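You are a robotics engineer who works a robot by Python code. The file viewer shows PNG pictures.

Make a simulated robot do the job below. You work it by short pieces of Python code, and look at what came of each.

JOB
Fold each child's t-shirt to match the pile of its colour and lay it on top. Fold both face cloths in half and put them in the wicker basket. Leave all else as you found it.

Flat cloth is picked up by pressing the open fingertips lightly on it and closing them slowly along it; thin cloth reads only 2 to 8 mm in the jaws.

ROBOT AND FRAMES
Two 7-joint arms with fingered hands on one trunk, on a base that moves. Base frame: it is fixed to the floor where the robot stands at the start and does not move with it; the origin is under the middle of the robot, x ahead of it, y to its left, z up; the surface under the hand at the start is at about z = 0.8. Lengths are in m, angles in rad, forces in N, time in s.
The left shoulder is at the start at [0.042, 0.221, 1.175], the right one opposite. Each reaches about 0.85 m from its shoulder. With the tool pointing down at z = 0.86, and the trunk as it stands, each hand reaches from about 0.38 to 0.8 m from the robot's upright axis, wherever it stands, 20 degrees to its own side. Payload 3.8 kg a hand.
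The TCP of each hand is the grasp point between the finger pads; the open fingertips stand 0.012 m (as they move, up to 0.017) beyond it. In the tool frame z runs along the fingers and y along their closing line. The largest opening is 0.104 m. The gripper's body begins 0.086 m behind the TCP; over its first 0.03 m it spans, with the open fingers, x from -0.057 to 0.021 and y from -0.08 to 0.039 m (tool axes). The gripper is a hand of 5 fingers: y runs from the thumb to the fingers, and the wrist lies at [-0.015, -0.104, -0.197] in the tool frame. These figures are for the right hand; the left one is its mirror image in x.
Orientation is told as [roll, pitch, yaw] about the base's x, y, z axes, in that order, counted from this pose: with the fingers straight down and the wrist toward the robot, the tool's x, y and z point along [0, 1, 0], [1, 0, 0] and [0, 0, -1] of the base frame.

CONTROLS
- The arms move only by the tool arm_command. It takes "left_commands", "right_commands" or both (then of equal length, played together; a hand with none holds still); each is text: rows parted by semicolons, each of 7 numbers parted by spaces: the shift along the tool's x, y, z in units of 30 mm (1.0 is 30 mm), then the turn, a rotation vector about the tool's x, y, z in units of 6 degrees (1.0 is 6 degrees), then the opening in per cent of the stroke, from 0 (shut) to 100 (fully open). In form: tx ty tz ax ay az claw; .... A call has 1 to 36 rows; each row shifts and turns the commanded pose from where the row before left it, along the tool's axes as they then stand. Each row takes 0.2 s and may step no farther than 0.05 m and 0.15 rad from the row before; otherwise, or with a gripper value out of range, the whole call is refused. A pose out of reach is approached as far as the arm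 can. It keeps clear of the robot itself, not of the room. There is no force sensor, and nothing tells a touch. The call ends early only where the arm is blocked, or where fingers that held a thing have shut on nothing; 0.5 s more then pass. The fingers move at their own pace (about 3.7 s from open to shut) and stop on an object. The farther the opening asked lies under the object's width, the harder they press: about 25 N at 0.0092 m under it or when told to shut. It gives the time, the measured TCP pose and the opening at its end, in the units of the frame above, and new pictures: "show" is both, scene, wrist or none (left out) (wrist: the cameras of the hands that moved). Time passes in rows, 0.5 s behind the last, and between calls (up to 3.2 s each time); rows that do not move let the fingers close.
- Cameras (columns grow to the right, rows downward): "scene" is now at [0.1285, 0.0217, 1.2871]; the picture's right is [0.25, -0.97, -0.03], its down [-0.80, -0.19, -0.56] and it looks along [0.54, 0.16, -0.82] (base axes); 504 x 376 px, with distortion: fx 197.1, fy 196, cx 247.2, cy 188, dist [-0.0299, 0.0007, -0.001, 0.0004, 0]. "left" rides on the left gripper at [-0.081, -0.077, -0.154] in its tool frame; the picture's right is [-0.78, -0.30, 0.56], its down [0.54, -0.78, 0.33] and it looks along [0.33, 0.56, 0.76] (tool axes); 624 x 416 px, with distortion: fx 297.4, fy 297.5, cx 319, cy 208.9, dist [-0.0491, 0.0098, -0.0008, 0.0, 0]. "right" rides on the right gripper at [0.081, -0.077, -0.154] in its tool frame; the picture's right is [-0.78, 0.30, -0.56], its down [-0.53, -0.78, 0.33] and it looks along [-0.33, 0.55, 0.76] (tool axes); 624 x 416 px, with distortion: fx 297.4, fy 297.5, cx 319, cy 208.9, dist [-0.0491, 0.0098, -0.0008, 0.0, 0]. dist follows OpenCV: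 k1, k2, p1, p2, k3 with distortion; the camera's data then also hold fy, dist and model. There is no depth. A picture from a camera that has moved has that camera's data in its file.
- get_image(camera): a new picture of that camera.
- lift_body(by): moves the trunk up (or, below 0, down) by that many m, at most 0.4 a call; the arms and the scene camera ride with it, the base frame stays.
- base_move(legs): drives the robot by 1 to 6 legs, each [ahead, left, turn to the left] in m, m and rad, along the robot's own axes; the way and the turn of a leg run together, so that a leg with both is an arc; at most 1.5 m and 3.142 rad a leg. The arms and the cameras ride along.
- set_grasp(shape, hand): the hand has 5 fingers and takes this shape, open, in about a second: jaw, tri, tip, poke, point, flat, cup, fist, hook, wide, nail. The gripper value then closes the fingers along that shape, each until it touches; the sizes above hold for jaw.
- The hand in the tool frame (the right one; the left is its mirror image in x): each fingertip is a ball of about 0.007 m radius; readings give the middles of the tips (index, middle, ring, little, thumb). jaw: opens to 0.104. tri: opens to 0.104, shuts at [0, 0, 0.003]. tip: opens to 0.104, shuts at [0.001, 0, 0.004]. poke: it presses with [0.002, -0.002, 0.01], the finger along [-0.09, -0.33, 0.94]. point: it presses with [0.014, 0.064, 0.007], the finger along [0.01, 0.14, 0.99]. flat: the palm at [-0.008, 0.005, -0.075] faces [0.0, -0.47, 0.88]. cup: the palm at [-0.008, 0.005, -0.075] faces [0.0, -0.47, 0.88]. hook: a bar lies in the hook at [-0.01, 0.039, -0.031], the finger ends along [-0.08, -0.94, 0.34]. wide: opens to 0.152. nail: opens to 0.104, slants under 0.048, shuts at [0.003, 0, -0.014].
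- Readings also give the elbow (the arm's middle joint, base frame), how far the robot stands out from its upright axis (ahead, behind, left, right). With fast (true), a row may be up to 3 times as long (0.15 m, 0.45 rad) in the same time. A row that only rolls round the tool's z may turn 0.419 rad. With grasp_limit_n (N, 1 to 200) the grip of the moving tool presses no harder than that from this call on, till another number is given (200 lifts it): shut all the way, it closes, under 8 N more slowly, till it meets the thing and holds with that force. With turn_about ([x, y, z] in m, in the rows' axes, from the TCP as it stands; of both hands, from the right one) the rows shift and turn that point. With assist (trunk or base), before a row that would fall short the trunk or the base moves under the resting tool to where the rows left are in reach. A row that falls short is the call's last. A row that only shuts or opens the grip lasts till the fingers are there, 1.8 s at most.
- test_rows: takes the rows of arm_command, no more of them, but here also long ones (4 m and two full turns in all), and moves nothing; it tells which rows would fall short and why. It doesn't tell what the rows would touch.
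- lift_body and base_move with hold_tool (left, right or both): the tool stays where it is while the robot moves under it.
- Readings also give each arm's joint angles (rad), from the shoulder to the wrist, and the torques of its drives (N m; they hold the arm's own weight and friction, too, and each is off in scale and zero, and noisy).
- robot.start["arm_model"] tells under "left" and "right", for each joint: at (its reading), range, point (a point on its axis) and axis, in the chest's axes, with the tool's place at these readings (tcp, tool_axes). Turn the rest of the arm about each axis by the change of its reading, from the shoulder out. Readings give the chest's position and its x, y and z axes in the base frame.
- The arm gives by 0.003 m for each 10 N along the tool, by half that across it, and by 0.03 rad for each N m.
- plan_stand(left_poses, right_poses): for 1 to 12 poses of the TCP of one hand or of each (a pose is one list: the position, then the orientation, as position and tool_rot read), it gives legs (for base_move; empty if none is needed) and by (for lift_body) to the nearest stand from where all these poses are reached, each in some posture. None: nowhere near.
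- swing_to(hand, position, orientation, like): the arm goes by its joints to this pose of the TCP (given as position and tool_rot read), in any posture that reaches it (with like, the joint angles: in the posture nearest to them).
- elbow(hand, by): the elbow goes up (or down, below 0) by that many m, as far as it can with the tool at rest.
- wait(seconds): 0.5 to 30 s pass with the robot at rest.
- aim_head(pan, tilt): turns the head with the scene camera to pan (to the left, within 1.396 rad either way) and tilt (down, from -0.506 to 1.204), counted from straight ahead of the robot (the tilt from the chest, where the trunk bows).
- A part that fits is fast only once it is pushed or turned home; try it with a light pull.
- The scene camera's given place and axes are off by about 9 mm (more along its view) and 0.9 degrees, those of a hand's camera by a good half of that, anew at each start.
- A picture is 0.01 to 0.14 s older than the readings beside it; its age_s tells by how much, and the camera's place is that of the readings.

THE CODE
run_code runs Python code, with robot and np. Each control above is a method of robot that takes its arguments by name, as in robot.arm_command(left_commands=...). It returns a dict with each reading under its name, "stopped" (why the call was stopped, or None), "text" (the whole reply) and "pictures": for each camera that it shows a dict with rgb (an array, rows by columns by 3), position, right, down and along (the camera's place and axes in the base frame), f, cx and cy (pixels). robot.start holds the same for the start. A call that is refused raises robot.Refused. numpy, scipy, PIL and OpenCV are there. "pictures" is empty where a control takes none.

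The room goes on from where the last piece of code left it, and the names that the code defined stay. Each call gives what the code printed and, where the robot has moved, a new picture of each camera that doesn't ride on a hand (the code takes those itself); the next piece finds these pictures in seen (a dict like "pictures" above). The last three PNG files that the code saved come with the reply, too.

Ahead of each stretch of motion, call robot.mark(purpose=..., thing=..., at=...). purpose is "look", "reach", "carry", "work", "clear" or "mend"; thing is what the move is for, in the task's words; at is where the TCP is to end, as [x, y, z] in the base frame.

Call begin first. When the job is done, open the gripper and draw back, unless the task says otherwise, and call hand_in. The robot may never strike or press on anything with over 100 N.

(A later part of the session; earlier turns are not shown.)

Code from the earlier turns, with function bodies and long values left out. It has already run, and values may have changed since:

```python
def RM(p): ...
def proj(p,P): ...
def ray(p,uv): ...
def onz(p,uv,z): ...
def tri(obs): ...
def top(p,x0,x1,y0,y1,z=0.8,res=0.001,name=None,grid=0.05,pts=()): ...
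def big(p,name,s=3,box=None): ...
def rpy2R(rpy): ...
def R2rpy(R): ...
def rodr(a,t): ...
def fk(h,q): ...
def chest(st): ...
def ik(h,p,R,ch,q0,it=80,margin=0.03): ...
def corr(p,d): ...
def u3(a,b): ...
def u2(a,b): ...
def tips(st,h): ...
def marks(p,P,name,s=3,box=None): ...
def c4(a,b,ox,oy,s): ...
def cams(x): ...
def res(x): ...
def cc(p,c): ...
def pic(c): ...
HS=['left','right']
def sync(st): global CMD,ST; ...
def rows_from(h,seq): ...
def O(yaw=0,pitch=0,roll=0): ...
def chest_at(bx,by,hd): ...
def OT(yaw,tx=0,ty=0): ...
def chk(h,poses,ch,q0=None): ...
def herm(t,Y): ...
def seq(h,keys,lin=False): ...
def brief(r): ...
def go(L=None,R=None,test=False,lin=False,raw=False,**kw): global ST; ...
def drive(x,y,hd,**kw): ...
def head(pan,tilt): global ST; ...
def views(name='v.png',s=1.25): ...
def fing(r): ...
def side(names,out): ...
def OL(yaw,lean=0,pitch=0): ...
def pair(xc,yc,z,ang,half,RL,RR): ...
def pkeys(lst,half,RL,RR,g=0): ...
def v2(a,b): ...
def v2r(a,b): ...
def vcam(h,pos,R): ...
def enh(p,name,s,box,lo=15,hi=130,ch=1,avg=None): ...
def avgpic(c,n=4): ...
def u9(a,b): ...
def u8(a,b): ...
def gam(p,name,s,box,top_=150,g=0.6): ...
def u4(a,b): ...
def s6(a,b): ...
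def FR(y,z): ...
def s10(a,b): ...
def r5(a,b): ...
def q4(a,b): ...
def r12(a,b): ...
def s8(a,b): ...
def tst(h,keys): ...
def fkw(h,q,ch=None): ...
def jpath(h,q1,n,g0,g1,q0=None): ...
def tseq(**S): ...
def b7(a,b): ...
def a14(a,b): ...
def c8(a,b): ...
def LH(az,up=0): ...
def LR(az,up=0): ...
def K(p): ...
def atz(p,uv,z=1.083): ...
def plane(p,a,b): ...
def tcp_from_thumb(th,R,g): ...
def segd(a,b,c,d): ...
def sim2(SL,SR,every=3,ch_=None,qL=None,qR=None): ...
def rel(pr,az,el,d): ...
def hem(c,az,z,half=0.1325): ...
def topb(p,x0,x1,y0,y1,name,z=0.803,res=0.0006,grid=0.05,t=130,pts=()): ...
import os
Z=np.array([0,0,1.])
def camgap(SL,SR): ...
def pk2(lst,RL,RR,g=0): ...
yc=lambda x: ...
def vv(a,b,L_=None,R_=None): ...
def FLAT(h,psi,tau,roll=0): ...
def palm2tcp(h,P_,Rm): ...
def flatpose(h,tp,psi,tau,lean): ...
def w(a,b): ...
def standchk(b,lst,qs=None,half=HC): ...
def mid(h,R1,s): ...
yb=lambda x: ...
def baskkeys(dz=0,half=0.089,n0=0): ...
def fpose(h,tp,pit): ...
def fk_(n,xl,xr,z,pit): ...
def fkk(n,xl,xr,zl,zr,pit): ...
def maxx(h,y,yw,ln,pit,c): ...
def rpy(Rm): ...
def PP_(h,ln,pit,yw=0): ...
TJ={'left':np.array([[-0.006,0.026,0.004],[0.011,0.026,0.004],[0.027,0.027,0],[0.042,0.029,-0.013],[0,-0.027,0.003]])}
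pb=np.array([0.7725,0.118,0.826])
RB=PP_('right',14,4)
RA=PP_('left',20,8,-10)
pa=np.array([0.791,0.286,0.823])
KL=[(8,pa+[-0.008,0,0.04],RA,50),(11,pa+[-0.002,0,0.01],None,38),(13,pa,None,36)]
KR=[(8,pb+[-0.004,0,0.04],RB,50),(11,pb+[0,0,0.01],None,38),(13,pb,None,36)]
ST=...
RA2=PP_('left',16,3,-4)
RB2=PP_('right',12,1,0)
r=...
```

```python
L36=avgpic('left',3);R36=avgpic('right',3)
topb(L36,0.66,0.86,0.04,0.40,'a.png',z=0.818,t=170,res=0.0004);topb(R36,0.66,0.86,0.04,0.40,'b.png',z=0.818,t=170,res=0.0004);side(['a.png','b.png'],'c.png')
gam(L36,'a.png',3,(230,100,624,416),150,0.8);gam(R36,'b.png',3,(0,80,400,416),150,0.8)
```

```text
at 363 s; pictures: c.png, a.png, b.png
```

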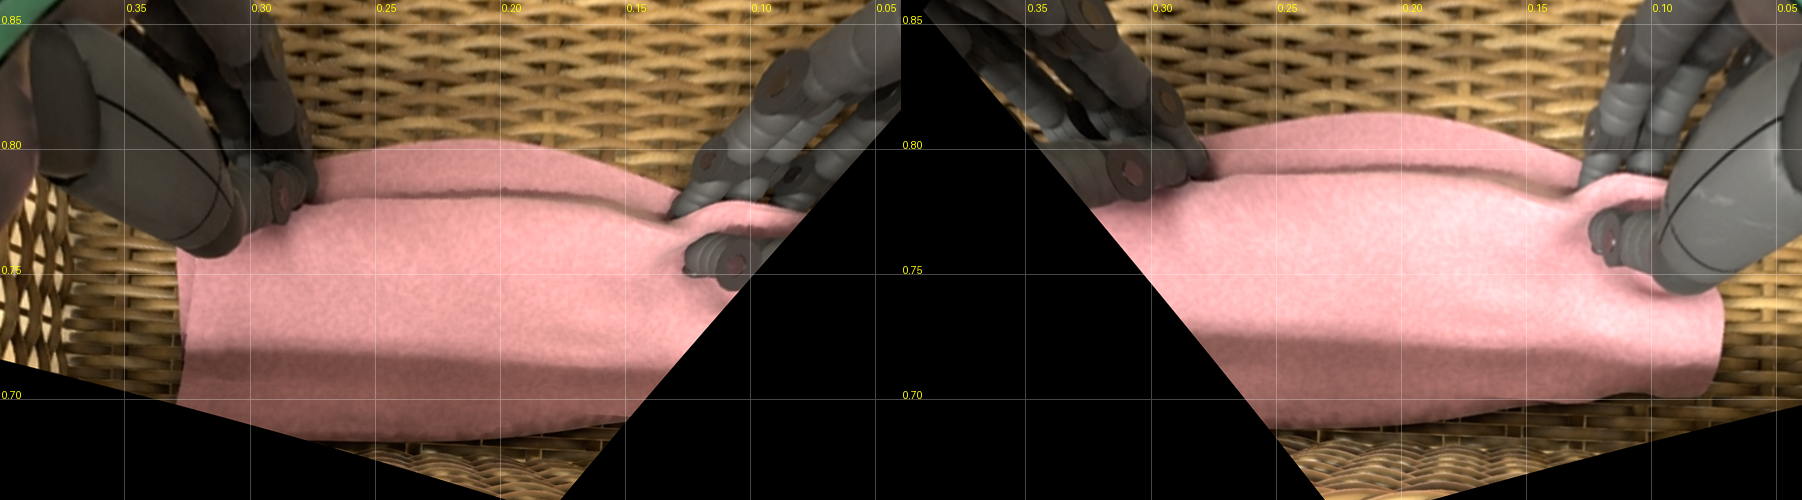

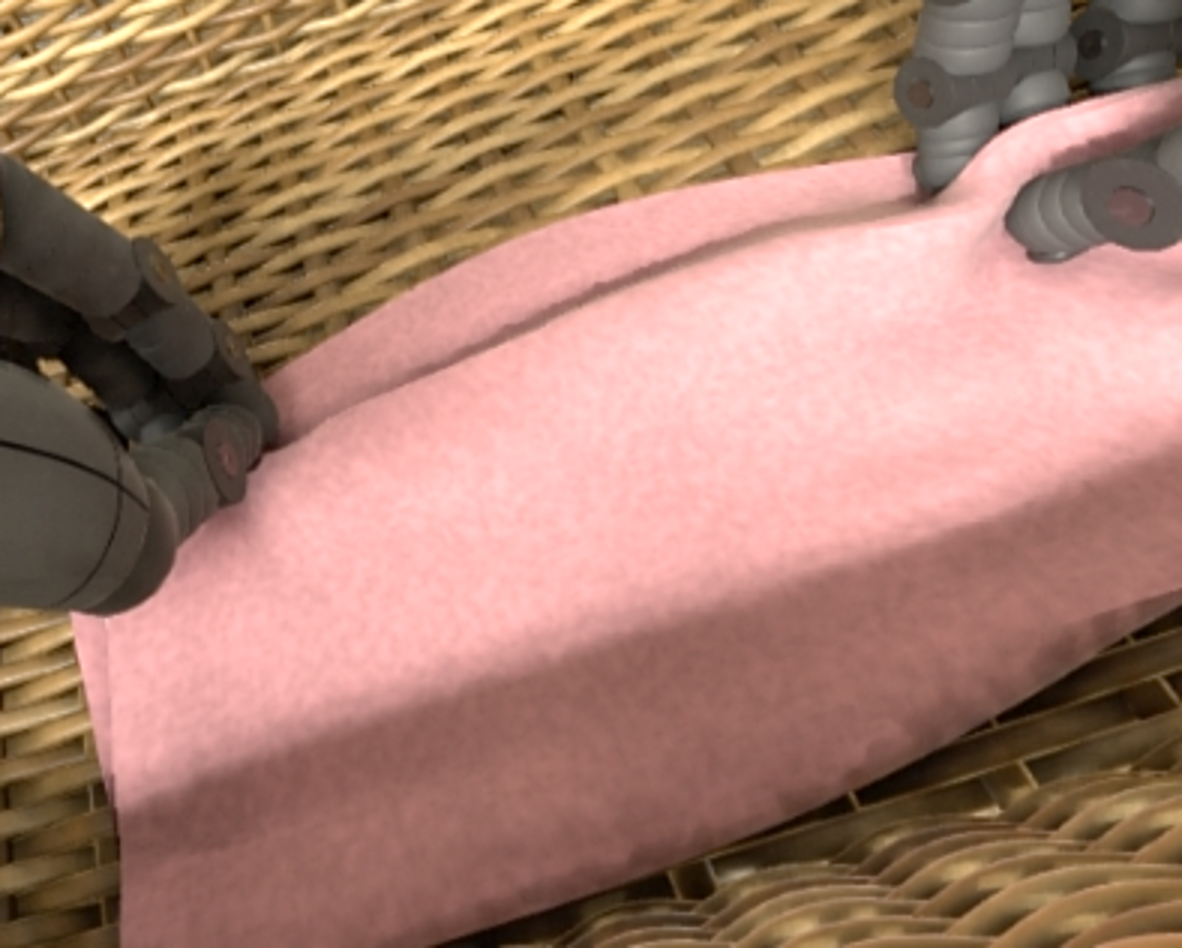

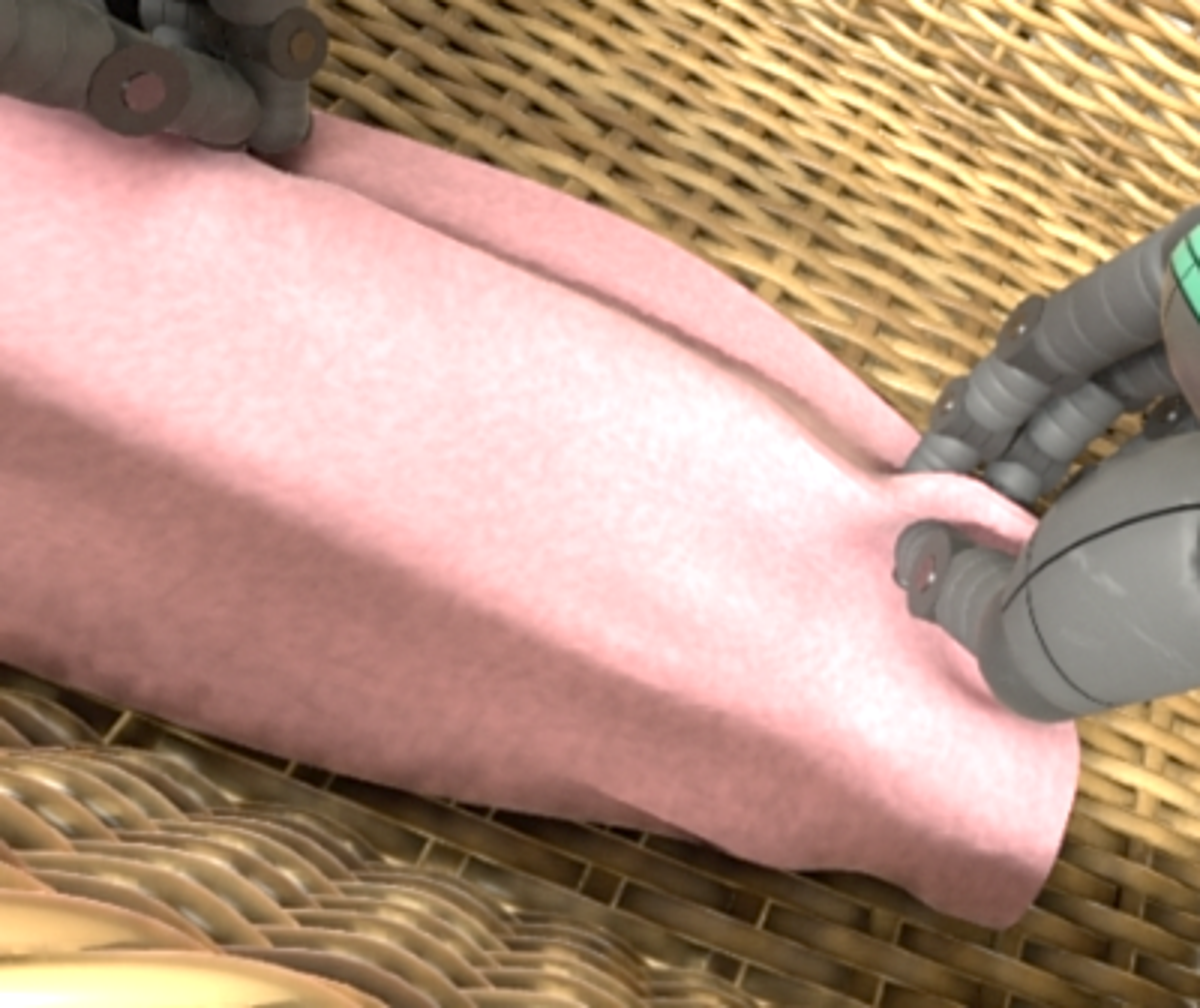

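```python
RL2=OL(-65,27,-3)
print(np.round(RL2[:,2],2),np.round(np.array([-0.081,-0.077,-0.154])@RL2.T,3),np.round(np.array([0.015,-0.104,-0.197])@RL2.T,3))
TJ2=np.array([[-0.006,0.035,0.004],[0.011,0.035,0.004],[0.027,0.036,0],[0.042,0.038,-0.013],[0,-0.036,0.003]]);print(np.round(TJ2@RL2.T,4))
pl=CMD['left'][0].copy();pr=CMD['right'][0].copy()
KL=[(4,pl+[0,0,0.03],None,20),(16,[0.775,0.275,0.875],RL2,55)]
KR=[(4,None,None,0),(10,pr+[0.004,0,0.04],None,0)]
SL,SR=seq('left',KL),seq('right',KR);print(camgap(SL,SR+[SR[-1]]*6))
go(KL,KR,test=True)
print(robot.test_rows(left_commands=rows_from('left',[(np.array([0.775,0.275,0.875]),RL2,55),(np.array([0.785,0.275,0.82]),RL2,55)]))['text'].split('\n')[0][:200])
```

```text
[ 0.43  0.14 -0.89] [-0.163  0.018  0.097] [-0.115  0.072  0.177]
[[ 0.0109 -0.0337 -0.0047]
 [ 0.0246 -0.0273  0.0031]
 [ 0.0362 -0.0228  0.0139]
 [ 0.0435 -0.0208  0.0324]
 [-0.0131  0.0334 -0.0043]]
[0.08 0.08 0.08 0.08 0.08 0.08 0.08 0.09 0.1  0.11 0.11 0.12 0.13 0.14 0.15 0.16]
in reach
left hand would fall short: row 2 (row 2: the arm is stretched; short by 0.014 m and 0.0 rad; the last pose is in reach with the trunk moved by -0.1 m; with assist the robot looks for a place from whi
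at 363 s; pictures: scene
```

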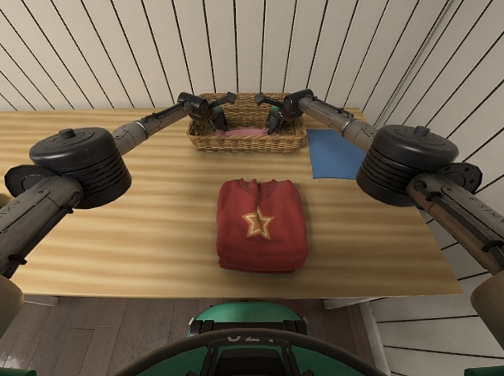

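```python
robot.mark(purpose='mend',thing="pink face cloth (take the top edge to refold)",at=[0.775,0.275,0.875])
r=go(KL,KR)
if r:
    fing(r);L37=avgpic('left',3);R37=avgpic('right',3)
    gam(L37,'a.png',2,(0,0,624,416),170,0.8);gam(R37,'b.png',2,(0,0,624,416),170,0.8)
```

```text
t 367.1 stopped: None chest z 1.1815
  left [0.7748 0.2744 0.8757] err mm [-0.2 -0.6  0.7] rot err [-0.003  0.001 -0.006] gap 0.0559 tipz [0.8641 0.8719 0.8819 0.8642] elbow [0.359, 0.4709, 1.1069]
  right [0.7681 0.1182 0.8668] err mm [-0.4  0.2 -0.2] rot err [-0.005  0.004  0.007] gap 0.0081 tipz [0.857  0.8543 0.8546 0.8592] elbow [0.3469, -0.019, 1.118]
[[-0.0062, 0.0346, 0.0039], [0.0109, 0.0351, 0.0039], [0.0263, 0.036, 0.0005], [0.0426, 0.0385, -0.0118], [0.0004, -0.0361, 0.0033]]
[[0.0053, 0.0134, 0.0041], [-0.0108, 0.0116, 0.0035], [-0.0279, 0.0077, -0.0004], [-0.0434, 0.0091, -0.0121], [0.0008, -0.0039, 0.0007]]
[23.3, 0.48, 4.49, 1.03, 0.22, 1.07, 0.01]
[20.99, -0.99, 4.8, -0.39, -0.03, 0.63, 0.0]
at 367 s; pictures: scene, a.png, b.png
```

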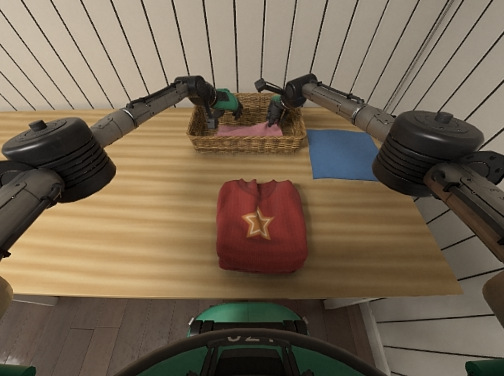

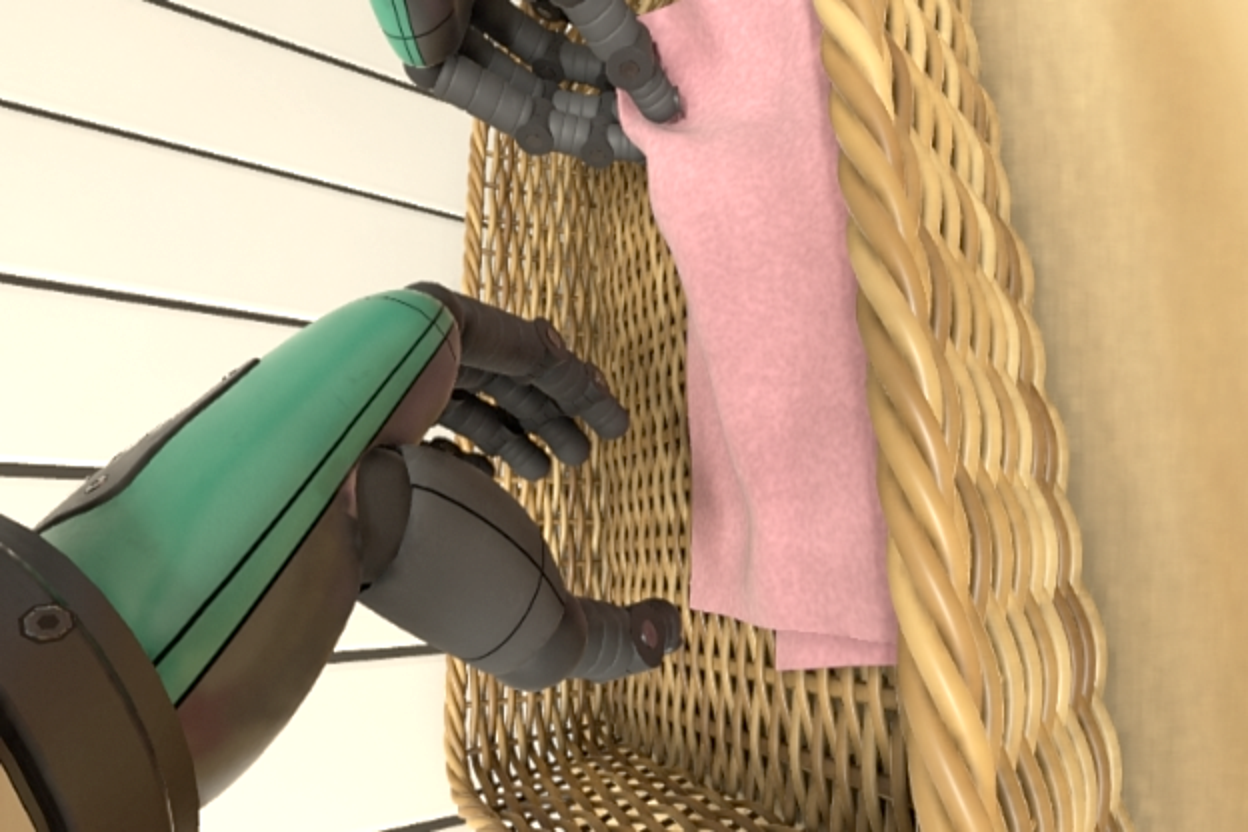

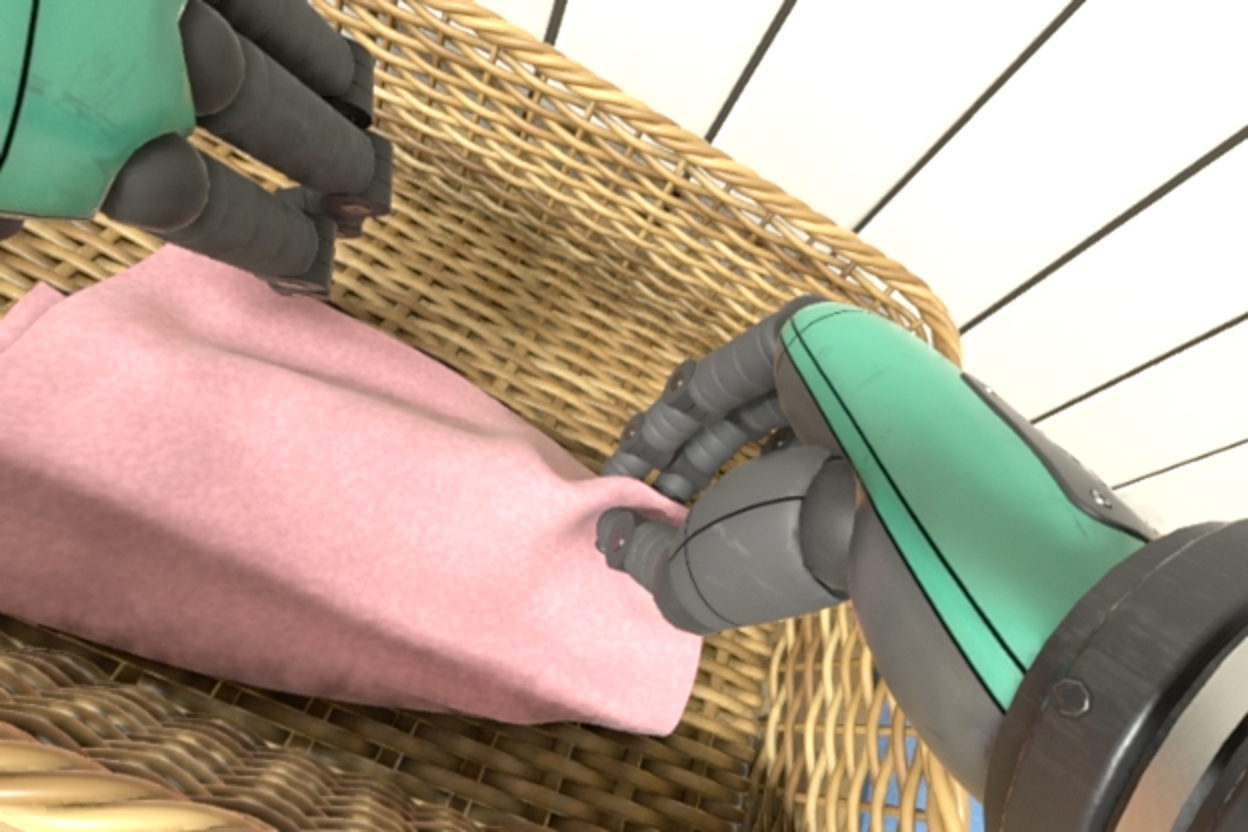

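```python
print('TL',tri([(L37,(692/2,607/2)),(R37,(166/2,243/2))]),'BL',tri([(L37,(777/2,668/2)),(R37,(42/2,282/2))]))
topb(L37,0.68,0.86,0.06,0.38,'a.png',z=0.814,t=190,res=0.0004);topb(R37,0.68,0.86,0.06,0.38,'b.png',z=0.814,t=190,res=0.0004);side(['a.png','b.png'],'c.png');os.remove('a.png');os.remove('b.png')
for ln,x in ((32,0.785),(35,0.79),(38,0.80)):
    Rm=OL(-65,ln,-3);print(ln,x,robot.test_rows(left_commands=rows_from('left',[(np.array([x,0.275,0.85]),Rm,55),(np.array([x,0.275,0.818]),Rm,55)]))['text'].split('\n')[0][:100],np.round(TJ2[[0,1,4]]@Rm.T,4).tolist(),np.round(np.array([x,0.275,0.818])+np.array([[-0.081,-0.077,-0.154],[-0.024,0,-0.11],[-0.024,-0.06,-0.10]])@Rm.T,3).tolist())
```

```text
TL (array([0.8129, 0.3048, 0.8248]), [1.0194756134796958, 1.2014969858229287]) BL (array([0.7812, 0.3276, 0.8152]), [4.51064811520778, 5.023490335808956])
32 0.785 every row is in reach [[0.0113, -0.0335, -0.005], [0.0244, -0.0274, 0.004], [-0.0128, 0.0335, -0.0041]] [[0.615, 0.289, 0.902], [0.711, 0.247, 0.898], [0.693, 0.304, 0.887]]
35 0.79 every row is in reach [[0.0115, -0.0334, -0.0052], [0.0242, -0.0275, 0.0045], [-0.0126, 0.0336, -0.004]] [[0.616, 0.288, 0.894], [0.713, 0.245, 0.894], [0.694, 0.302, 0.883]]
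38 0.8 every row is in reach [[0.0118, -0.0333, -0.0054], [0.0239, -0.0276, 0.0051], [-0.0124, 0.0337, -0.0038]] [[0.623, 0.286, 0.886], [0.719, 0.244, 0.89], [0.701, 0.301, 0.879]]
at 367 s; pictures: scene, c.png
```

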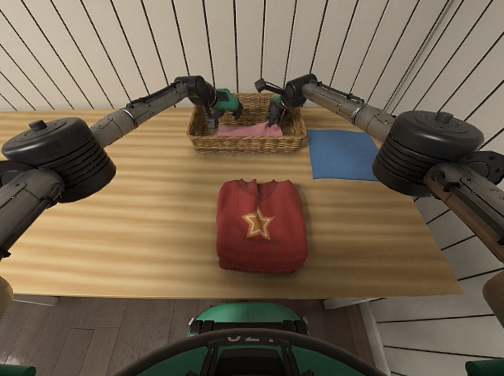

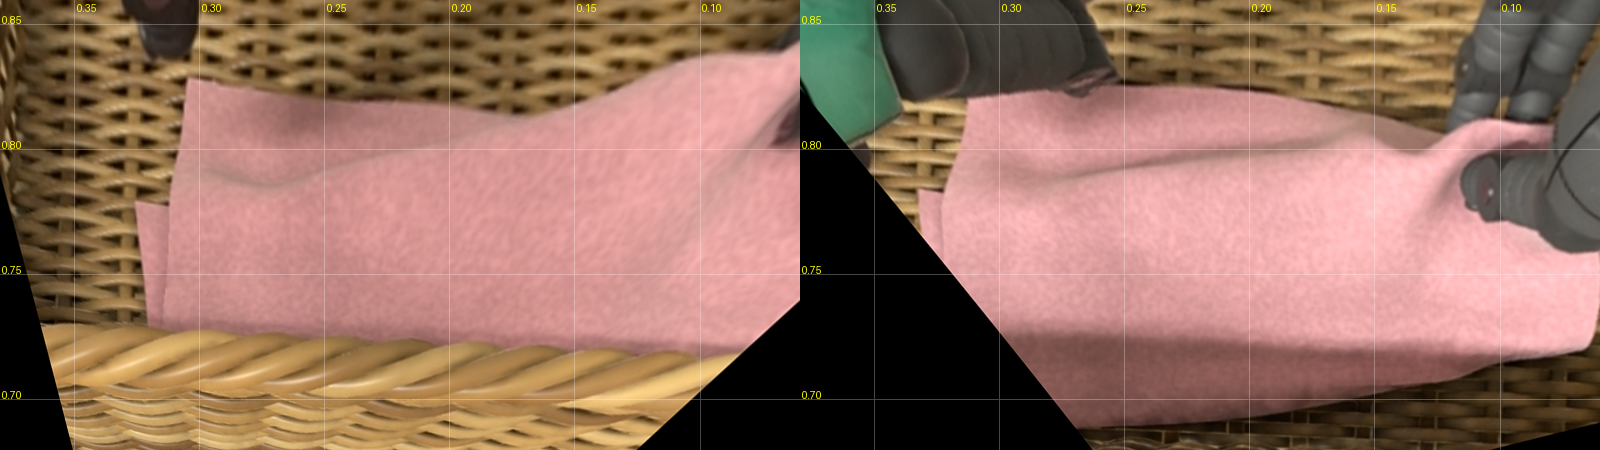

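```python
RL2=OL(-76,38,-1.5);pa=np.array([0.799,0.262,0.8235])
TJ3=np.array([[-0.006,0.033,0.004],[0.011,0.033,0.004],[0,-0.034,0.003]]);print(np.round(pa+TJ3@RL2.T,4))
print(np.round(pa+np.array([[-0.081,-0.077,-0.154],[-0.024,0,-0.11],[-0.024,-0.06,-0.10],[-0.03,-0.08,-0.15],[0,0.074,-0.06]])@RL2.T,3).tolist())
KL=[(5,pa+[-0.002,0,0.018],RL2,51),(8,pa,None,50)]
r=go(KL)
if r:
    print(np.round(tips(ST,'left'),4));fing(r);L38,R38=views()
```

```text
[[0.8043 0.2292 0.8173]
 [0.8173 0.2325 0.8278]
 [0.7931 0.2955 0.8204]]
[[0.627, 0.303, 0.893], [0.714, 0.244, 0.895], [0.707, 0.304, 0.886], [0.667, 0.316, 0.922], [0.78, 0.183, 0.872]]
left hand would fall short: row 6, 8 (row 6: the arm is stretched; short by 0.007 m and 0.0 rad; the last pose is in reach with the trunk moved by -0.1 m; with assist the robot looks for a place from which the rows are in reach)
left fingertips at the last pose, as now bent (base frame): [[0.804, 0.226, 0.817], [0.817, 0.23, 0.828], [0.827, 0.231, 0.841], [0.833, 0.231, 0.86], [0.792, 0.297, 0.82]]
at 367 s; pictures: scene
```

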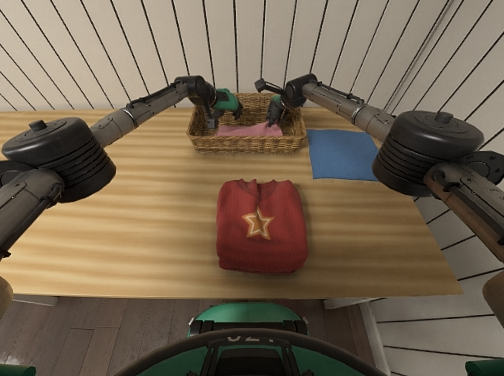

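```python
RL2=OL(-71,39,-4);pa=np.array([0.7975,0.262,0.8235]);print(np.round(pa+TJ3@RL2.T,4))
KL=[(5,pa+[-0.004,0,0.018],RL2,51),(8,pa,None,50)]
r=go(KL)
if r:
    print(np.round(tips(ST,'left'),4));fing(r);L38,R38=views()
```

```text
[[0.8049 0.2294 0.8184]
 [0.8174 0.2337 0.8291]
 [0.7897 0.295  0.8193]]
t 369.9 stopped: None chest z 1.1812
  left [0.7956 0.2611 0.8238] err mm [-1.9 -0.9  0.3] rot err [-0.004 -0.    -0.003] gap 0.0533 tipz [0.8117 0.8228 0.8358 0.8132] elbow [0.35, 0.4041, 1.084]
  right [0.7682 0.1182 0.8665] err mm [-0.3  0.2 -0.5] rot err [-0.003  0.004  0.007] gap 0.0081 tipz [0.8568 0.854  0.8543 0.8589] elbow [0.3468, -0.018, 1.1178]
[[0.8028 0.2289 0.8187]
 [0.8152 0.2319 0.8298]
 [0.8252 0.2353 0.8428]
 [0.8294 0.2361 0.8617]
 [0.7886 0.2941 0.8202]]
[[-0.0061, 0.0326, 0.0041], [0.0108, 0.0338, 0.0035], [0.0272, 0.0341, 0.0001], [0.0424, 0.0356, -0.0119], [0.0009, -0.0338, 0.0029]]
[[0.0053, 0.0134, 0.0041], [-0.0108, 0.0116, 0.0035], [-0.0279, 0.0077, -0.0004], [-0.0434, 0.0091, -0.0121], [0.0008, -0.0039, 0.0007]]
[22.11, -0.06, 1.94, 0.51, 0.23, 0.62, 0.11]
[20.76, -1.07, 4.8, -0.44, -0.04, 0.62, 0.01]
at 370 s; pictures: scene, v.png
```

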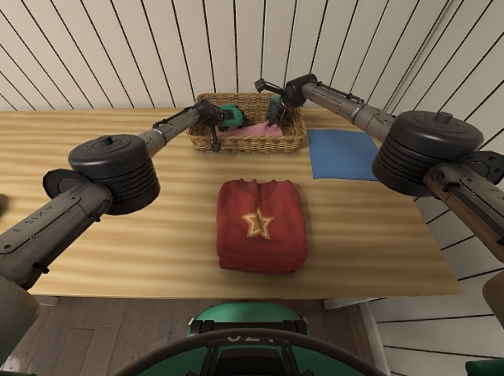

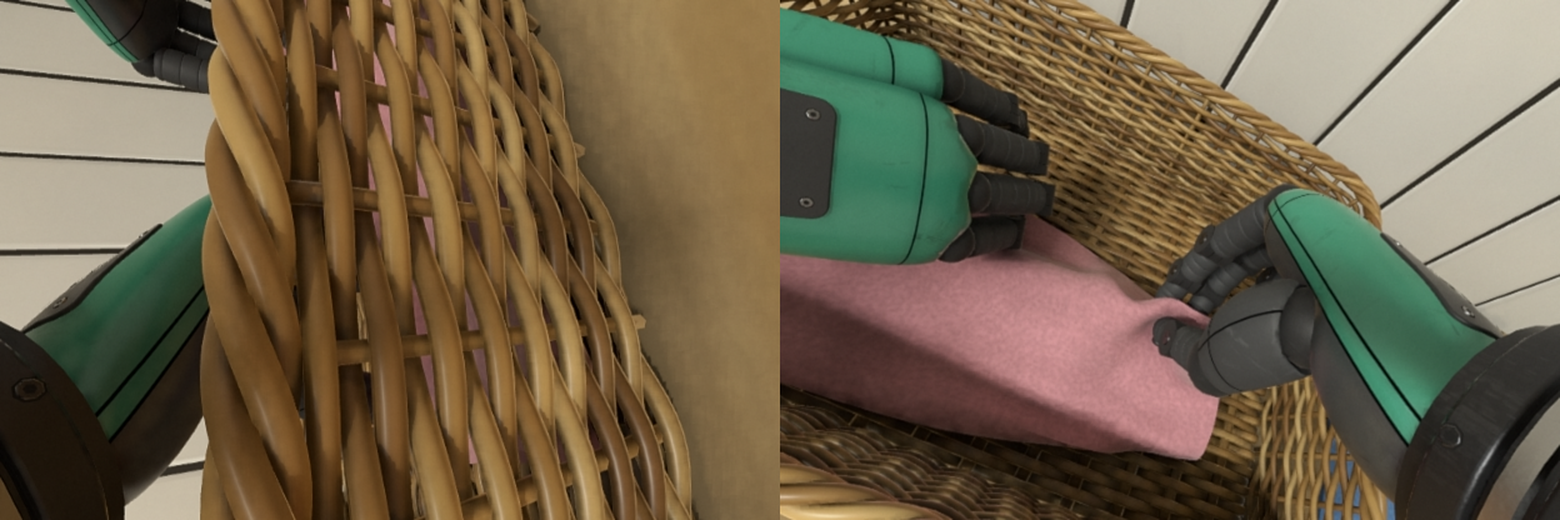

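```python
p1=pa-0.0035*Z;p2=p1+np.array([0.002,-0.021,0]);RL3=OL(-69,39,-7)
r=go([(1,p1+[-0.001,0,0],None,50),(2,None,None,50),(15,p2,RL3,0),(17,None,None,0)],lin=True)
if r:
    print(np.round(tips(ST,'left'),4));fing(r);L38,R38=views()
```

```text
left hand would fall short: row 1, 14 (row 1: the arm is stretched; short by 0.004 m and 0.0 rad; the last pose is in reach with the trunk moved by -0.1 m; with assist the robot looks for a place from which the rows are in reach)
left fingertips at the last pose, as now bent (base frame): [[0.806, 0.207, 0.816], [0.819, 0.211, 0.827], [0.828, 0.215, 0.84], [0.832, 0.216, 0.859], [0.791, 0.273, 0.815]]
at 370 s; pictures: scene
```

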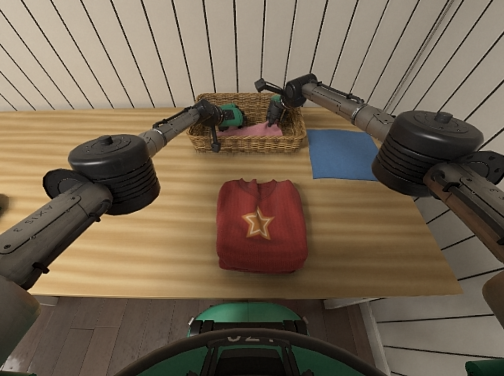

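```python
p1=np.array([0.7945,0.262,0.820]);p2=np.array([0.795,0.242,0.820])
r=go([(1,p1,OL(-70,40,-4.5),50),(2,None,None,50),(15,p2,OL(-67,41,-7),0),(17,None,None,0)],lin=True)
if r:
    print(np.round(tips(ST,'left'),4));fing(r);L38,R38=views()
```

```text
t 374.1 stopped: None chest z 1.1815
  left [0.7952 0.2414 0.822 ] err mm [ 0.2 -0.6  2. ] rot err [-0.003  0.003 -0.002] gap 0.0067 tipz [0.8101 0.8208 0.833  0.8141] elbow [0.349, 0.4069, 1.0789]
  right [0.7676 0.1182 0.8671] err mm [-0.9  0.2  0.1] rot err [-0.005  0.002  0.006] gap 0.0081 tipz [0.8574 0.8547 0.855  0.8595] elbow [0.3468, -0.018, 1.1178]
[[0.7973 0.2295 0.8171]
 [0.8078 0.2367 0.8278]
 [0.8165 0.2435 0.84  ]
 [0.8192 0.245  0.8592]
 [0.7929 0.2448 0.8211]]
[[-0.0053, 0.0114, 0.0034], [0.0112, 0.0089, 0.0031], [0.0272, 0.0064, 0.0005], [0.0421, 0.0076, -0.0119], [-0.0012, -0.004, -0.0003]]
[[0.0053, 0.0134, 0.0041], [-0.0108, 0.0116, 0.0035], [-0.0279, 0.0077, -0.0004], [-0.0434, 0.0091, -0.0121], [0.0008, -0.0039, 0.0007]]
[17.89, -1.85, 2.07, 0.22, 0.22, -0.06, 0.04]
[21.08, -0.77, 4.67, -0.61, 0.0, 0.63, -0.02]
at 374 s; pictures: scene, v.png
```

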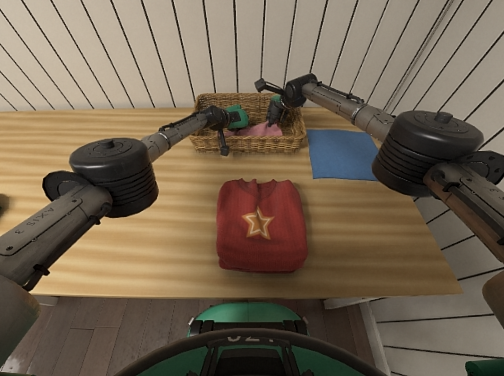

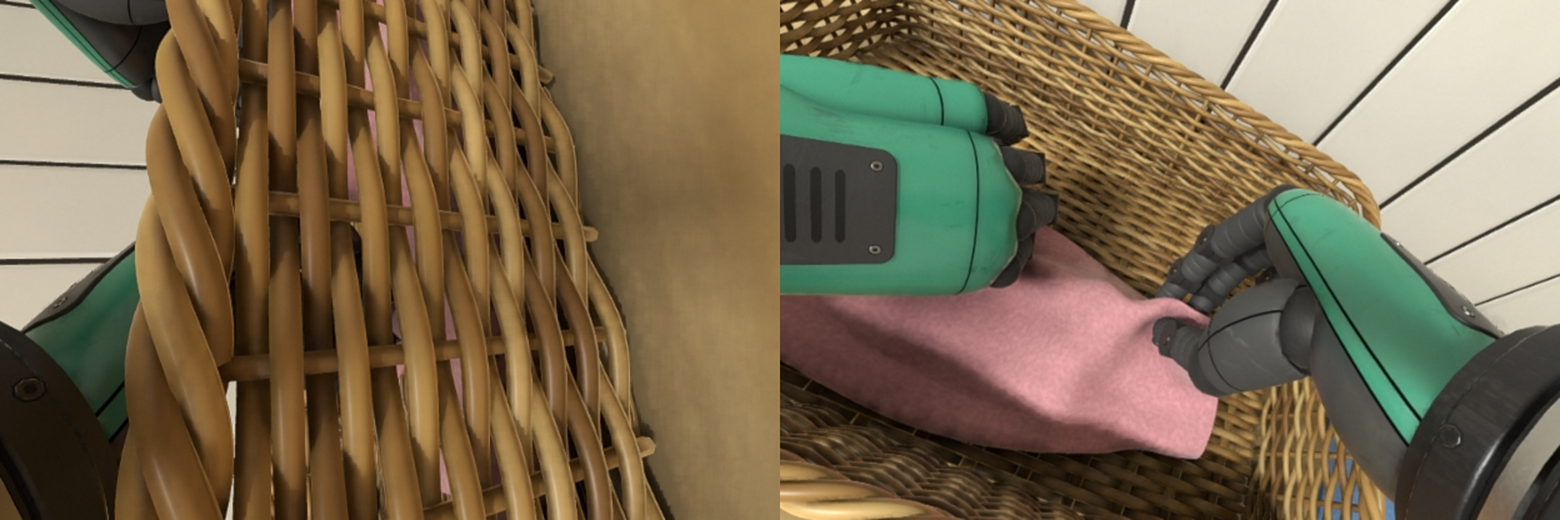

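```python
KL=[(3,[0.79,0.243,0.845],None,0),(12,[0.775,0.245,0.935],OL(-55,25,-7),0)]
KR=[(3,None,None,0),(12,[0.768,0.118,0.935],None,0)]
robot.mark(purpose='mend',thing="pink face cloth (refold)",at=[0.775,0.245,0.935])
r=go(KL,KR)
if r:
    fing(r);S39=avgpic('scene',2);L39,R39=views();gam(S39,'a.png',7,(180,55,320,160),170,0.8)
```

```text
t 377.0 stopped: None chest z 1.1813
  left [0.7747 0.2444 0.9344] err mm [-0.3 -0.6 -0.6] rot err [-0.003  0.006 -0.006] gap 0.0033 tipz [0.9231 0.9299 0.9388 0.9265] elbow [0.368, 0.4661, 1.183]
  right [0.7681 0.1181 0.9344] err mm [ 0.1  0.1 -0.6] rot err [-0.003  0.004  0.005] gap 0.0081 tipz [0.9247 0.9219 0.9222 0.9268] elbow [0.3491, -0.042, 1.1471]
[[-0.002, 0.0126, 0.0054], [0.0106, 0.0071, 0.003], [0.0271, 0.0037, 0.0003], [0.0415, 0.0053, -0.0125], [0.0006, -0.0026, 0.001]]
[[0.0053, 0.0134, 0.0041], [-0.0108, 0.0116, 0.0035], [-0.0279, 0.0077, -0.0004], [-0.0434, 0.0091, -0.0121], [0.0008, -0.0039, 0.0007]]
[24.77, 0.99, 4.61, -2.02, 0.01, 1.34, 0.04]
[21.11, -0.92, 5.9, -0.56, -0.02, 0.6, -0.01]
at 377 s; pictures: scene, v.png, a.png
```

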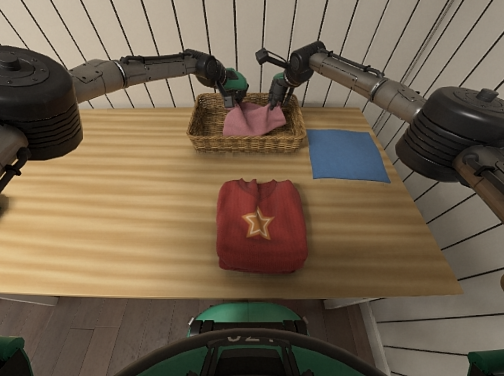

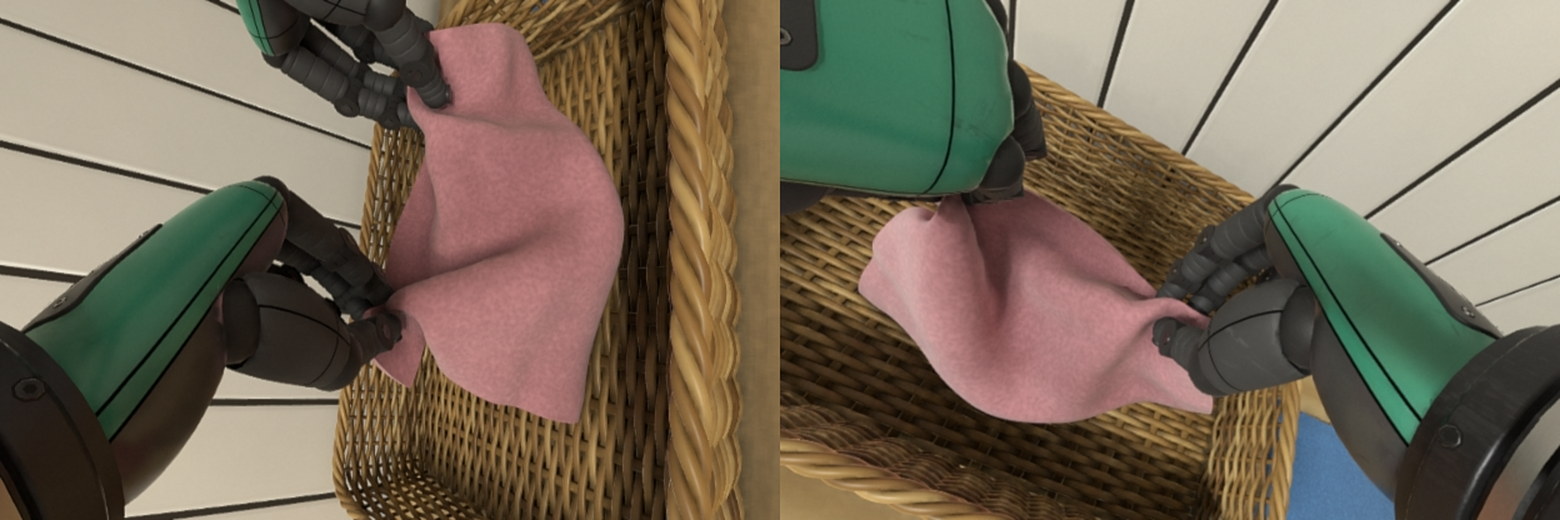

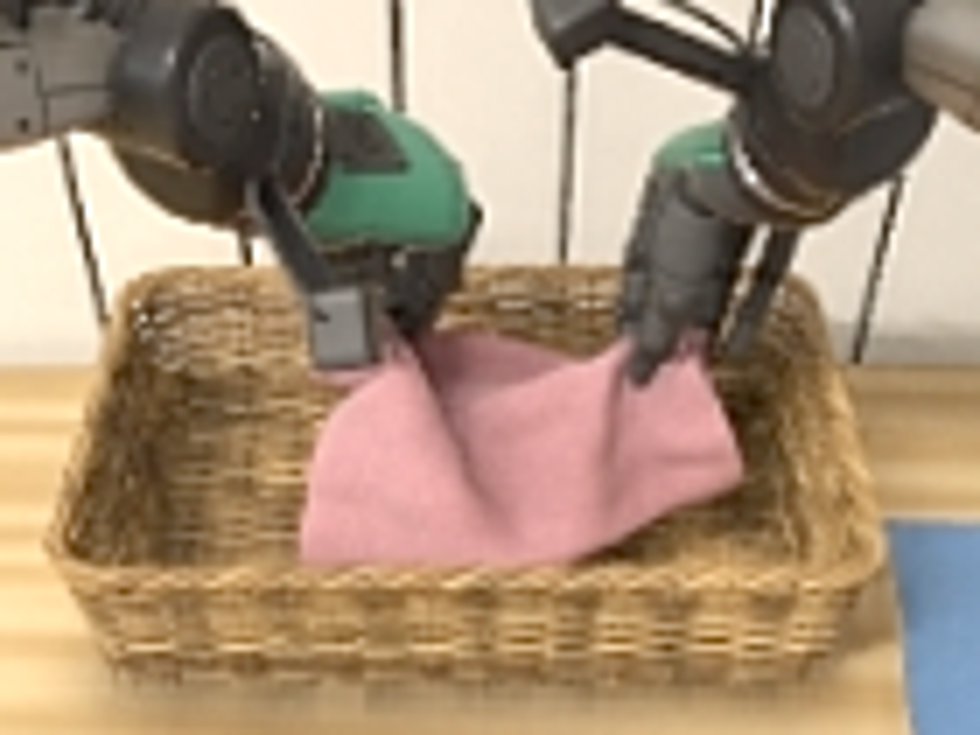

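```python
print('fold left',tri([(L39,(580/1.25,421/1.25)),(R39,(80/1.25,290/1.25))]))
print('fold right',tri([(L39,(510/1.25,25/1.25)),(R39,(432/1.25,413/1.25)),(S39,(180+742/7,55+480/7))]))
print('top corner',tri([(L39,(411/1.25,387/1.25)),(S39,(180+312/7,55+378/7))]))
L39=avgpic('left',3);R39=avgpic('right',3)
gam(L39,'a.png',3,(260,0,560,380),170,0.9);gam(R39,'b.png',3,(30,120,400,380),170,0.9)
```

```text
fold left (array([0.7501, 0.2942, 0.8189]), [6.201853767630356, 5.687274505728288])
fold right (array([0.7466, 0.0624, 0.879 ]), [7.016083632134157, 3.64589706191218, 2.2155500346093153])
top corner (array([0.8294, 0.2838, 0.8821]), [0.2579190387021849, 0.06270937381897101])
at 381 s; pictures: a.png, b.png
```

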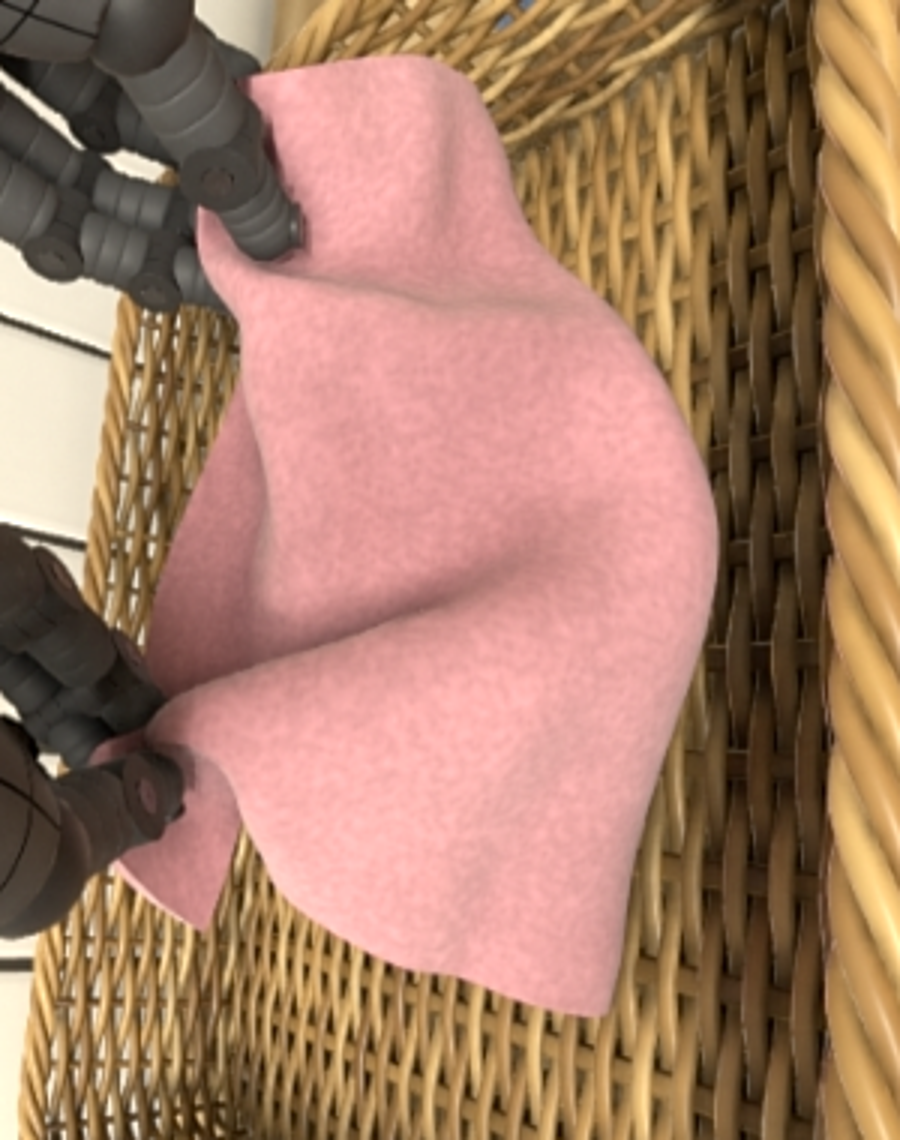

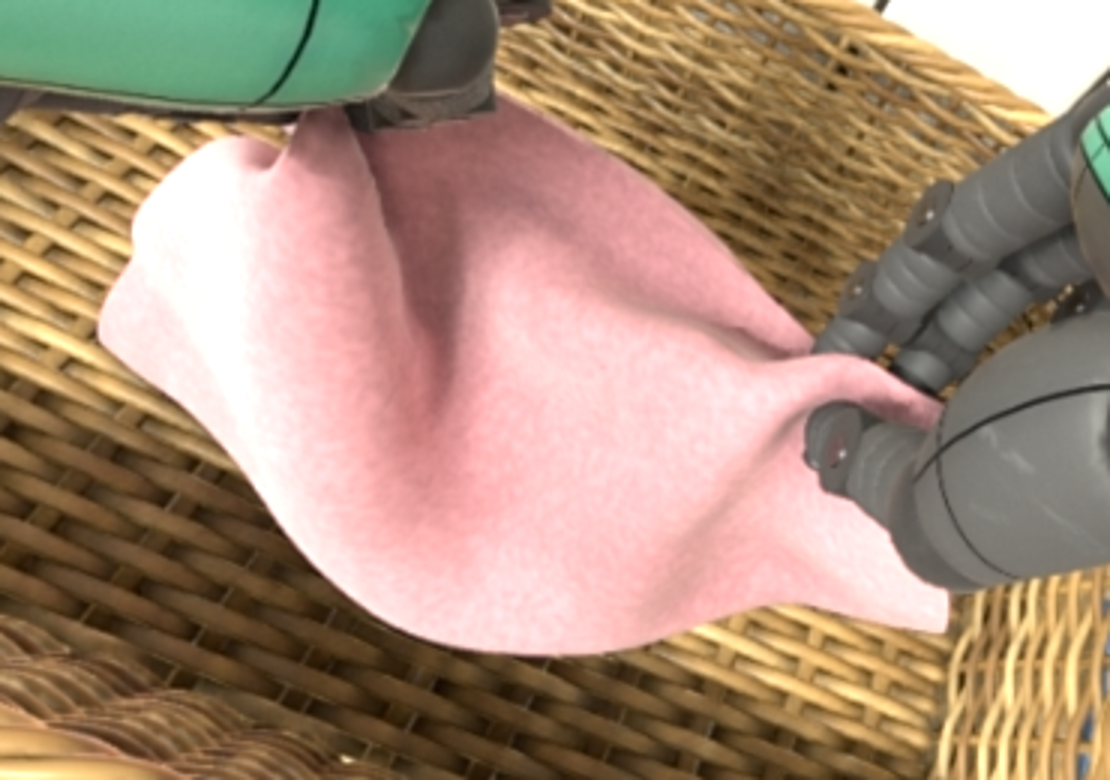

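```python
KL=[(4,[0.742,0.247,0.93],None,0),(9,[0.752,0.247,0.89],OL(-58,28,-6),0),(13,[0.765,0.247,0.862],OL(-60,29,-6),0)]
KR=[(4,[0.74,0.12,0.925],None,0),(9,[0.755,0.118,0.875],None,0),(13,[0.772,0.116,0.838],PP_('right',12,4,0),0)]
r=go(KL,KR)
if r:
    fing(r);S40=avgpic('scene',2);L40=avgpic('left',2);R40=avgpic('right',2);gam(S40,'c.png',7,(180,75,320,160),170,0.8)
    gam(L40,'a.png',2,(0,0,624,416),170,0.8);gam(R40,'b.png',2,(0,0,624,416),170,0.8)
```

```text
t 387.6 stopped: None chest z 1.1818
  left [0.7638 0.2467 0.8618] err mm [-1.2 -0.3 -0.2] rot err [-0.001  0.008  0.001] gap 0.003 tipz [0.8502 0.8579 0.8678 0.854 ] elbow [0.3659, 0.468, 1.1419]
  right [0.771  0.1167 0.8387] err mm [-1.   0.7  0.7] rot err [ 0.001 -0.     0.005] gap 0.0078 tipz [0.8297 0.8269 0.8268 0.8309] elbow [0.3429, -0.017, 1.1012]
[[-0.002, 0.0126, 0.0054], [0.0106, 0.0071, 0.003], [0.0271, 0.0037, 0.0003], [0.0415, 0.0053, -0.0125], [0.0004, -0.0035, 0.0008]]
[[0.0053, 0.0134, 0.0041], [-0.0108, 0.0116, 0.0035], [-0.0279, 0.0077, -0.0004], [-0.0434, 0.0091, -0.0121], [0.0008, -0.0039, 0.0007]]
[23.46, 0.34, 4.64, -1.86, 0.05, 1.37, -0.02]
[19.46, -0.43, 3.8, 0.06, -0.12, 0.45, -0.01]
at 388 s; pictures: scene, c.png, a.png, b.png
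```

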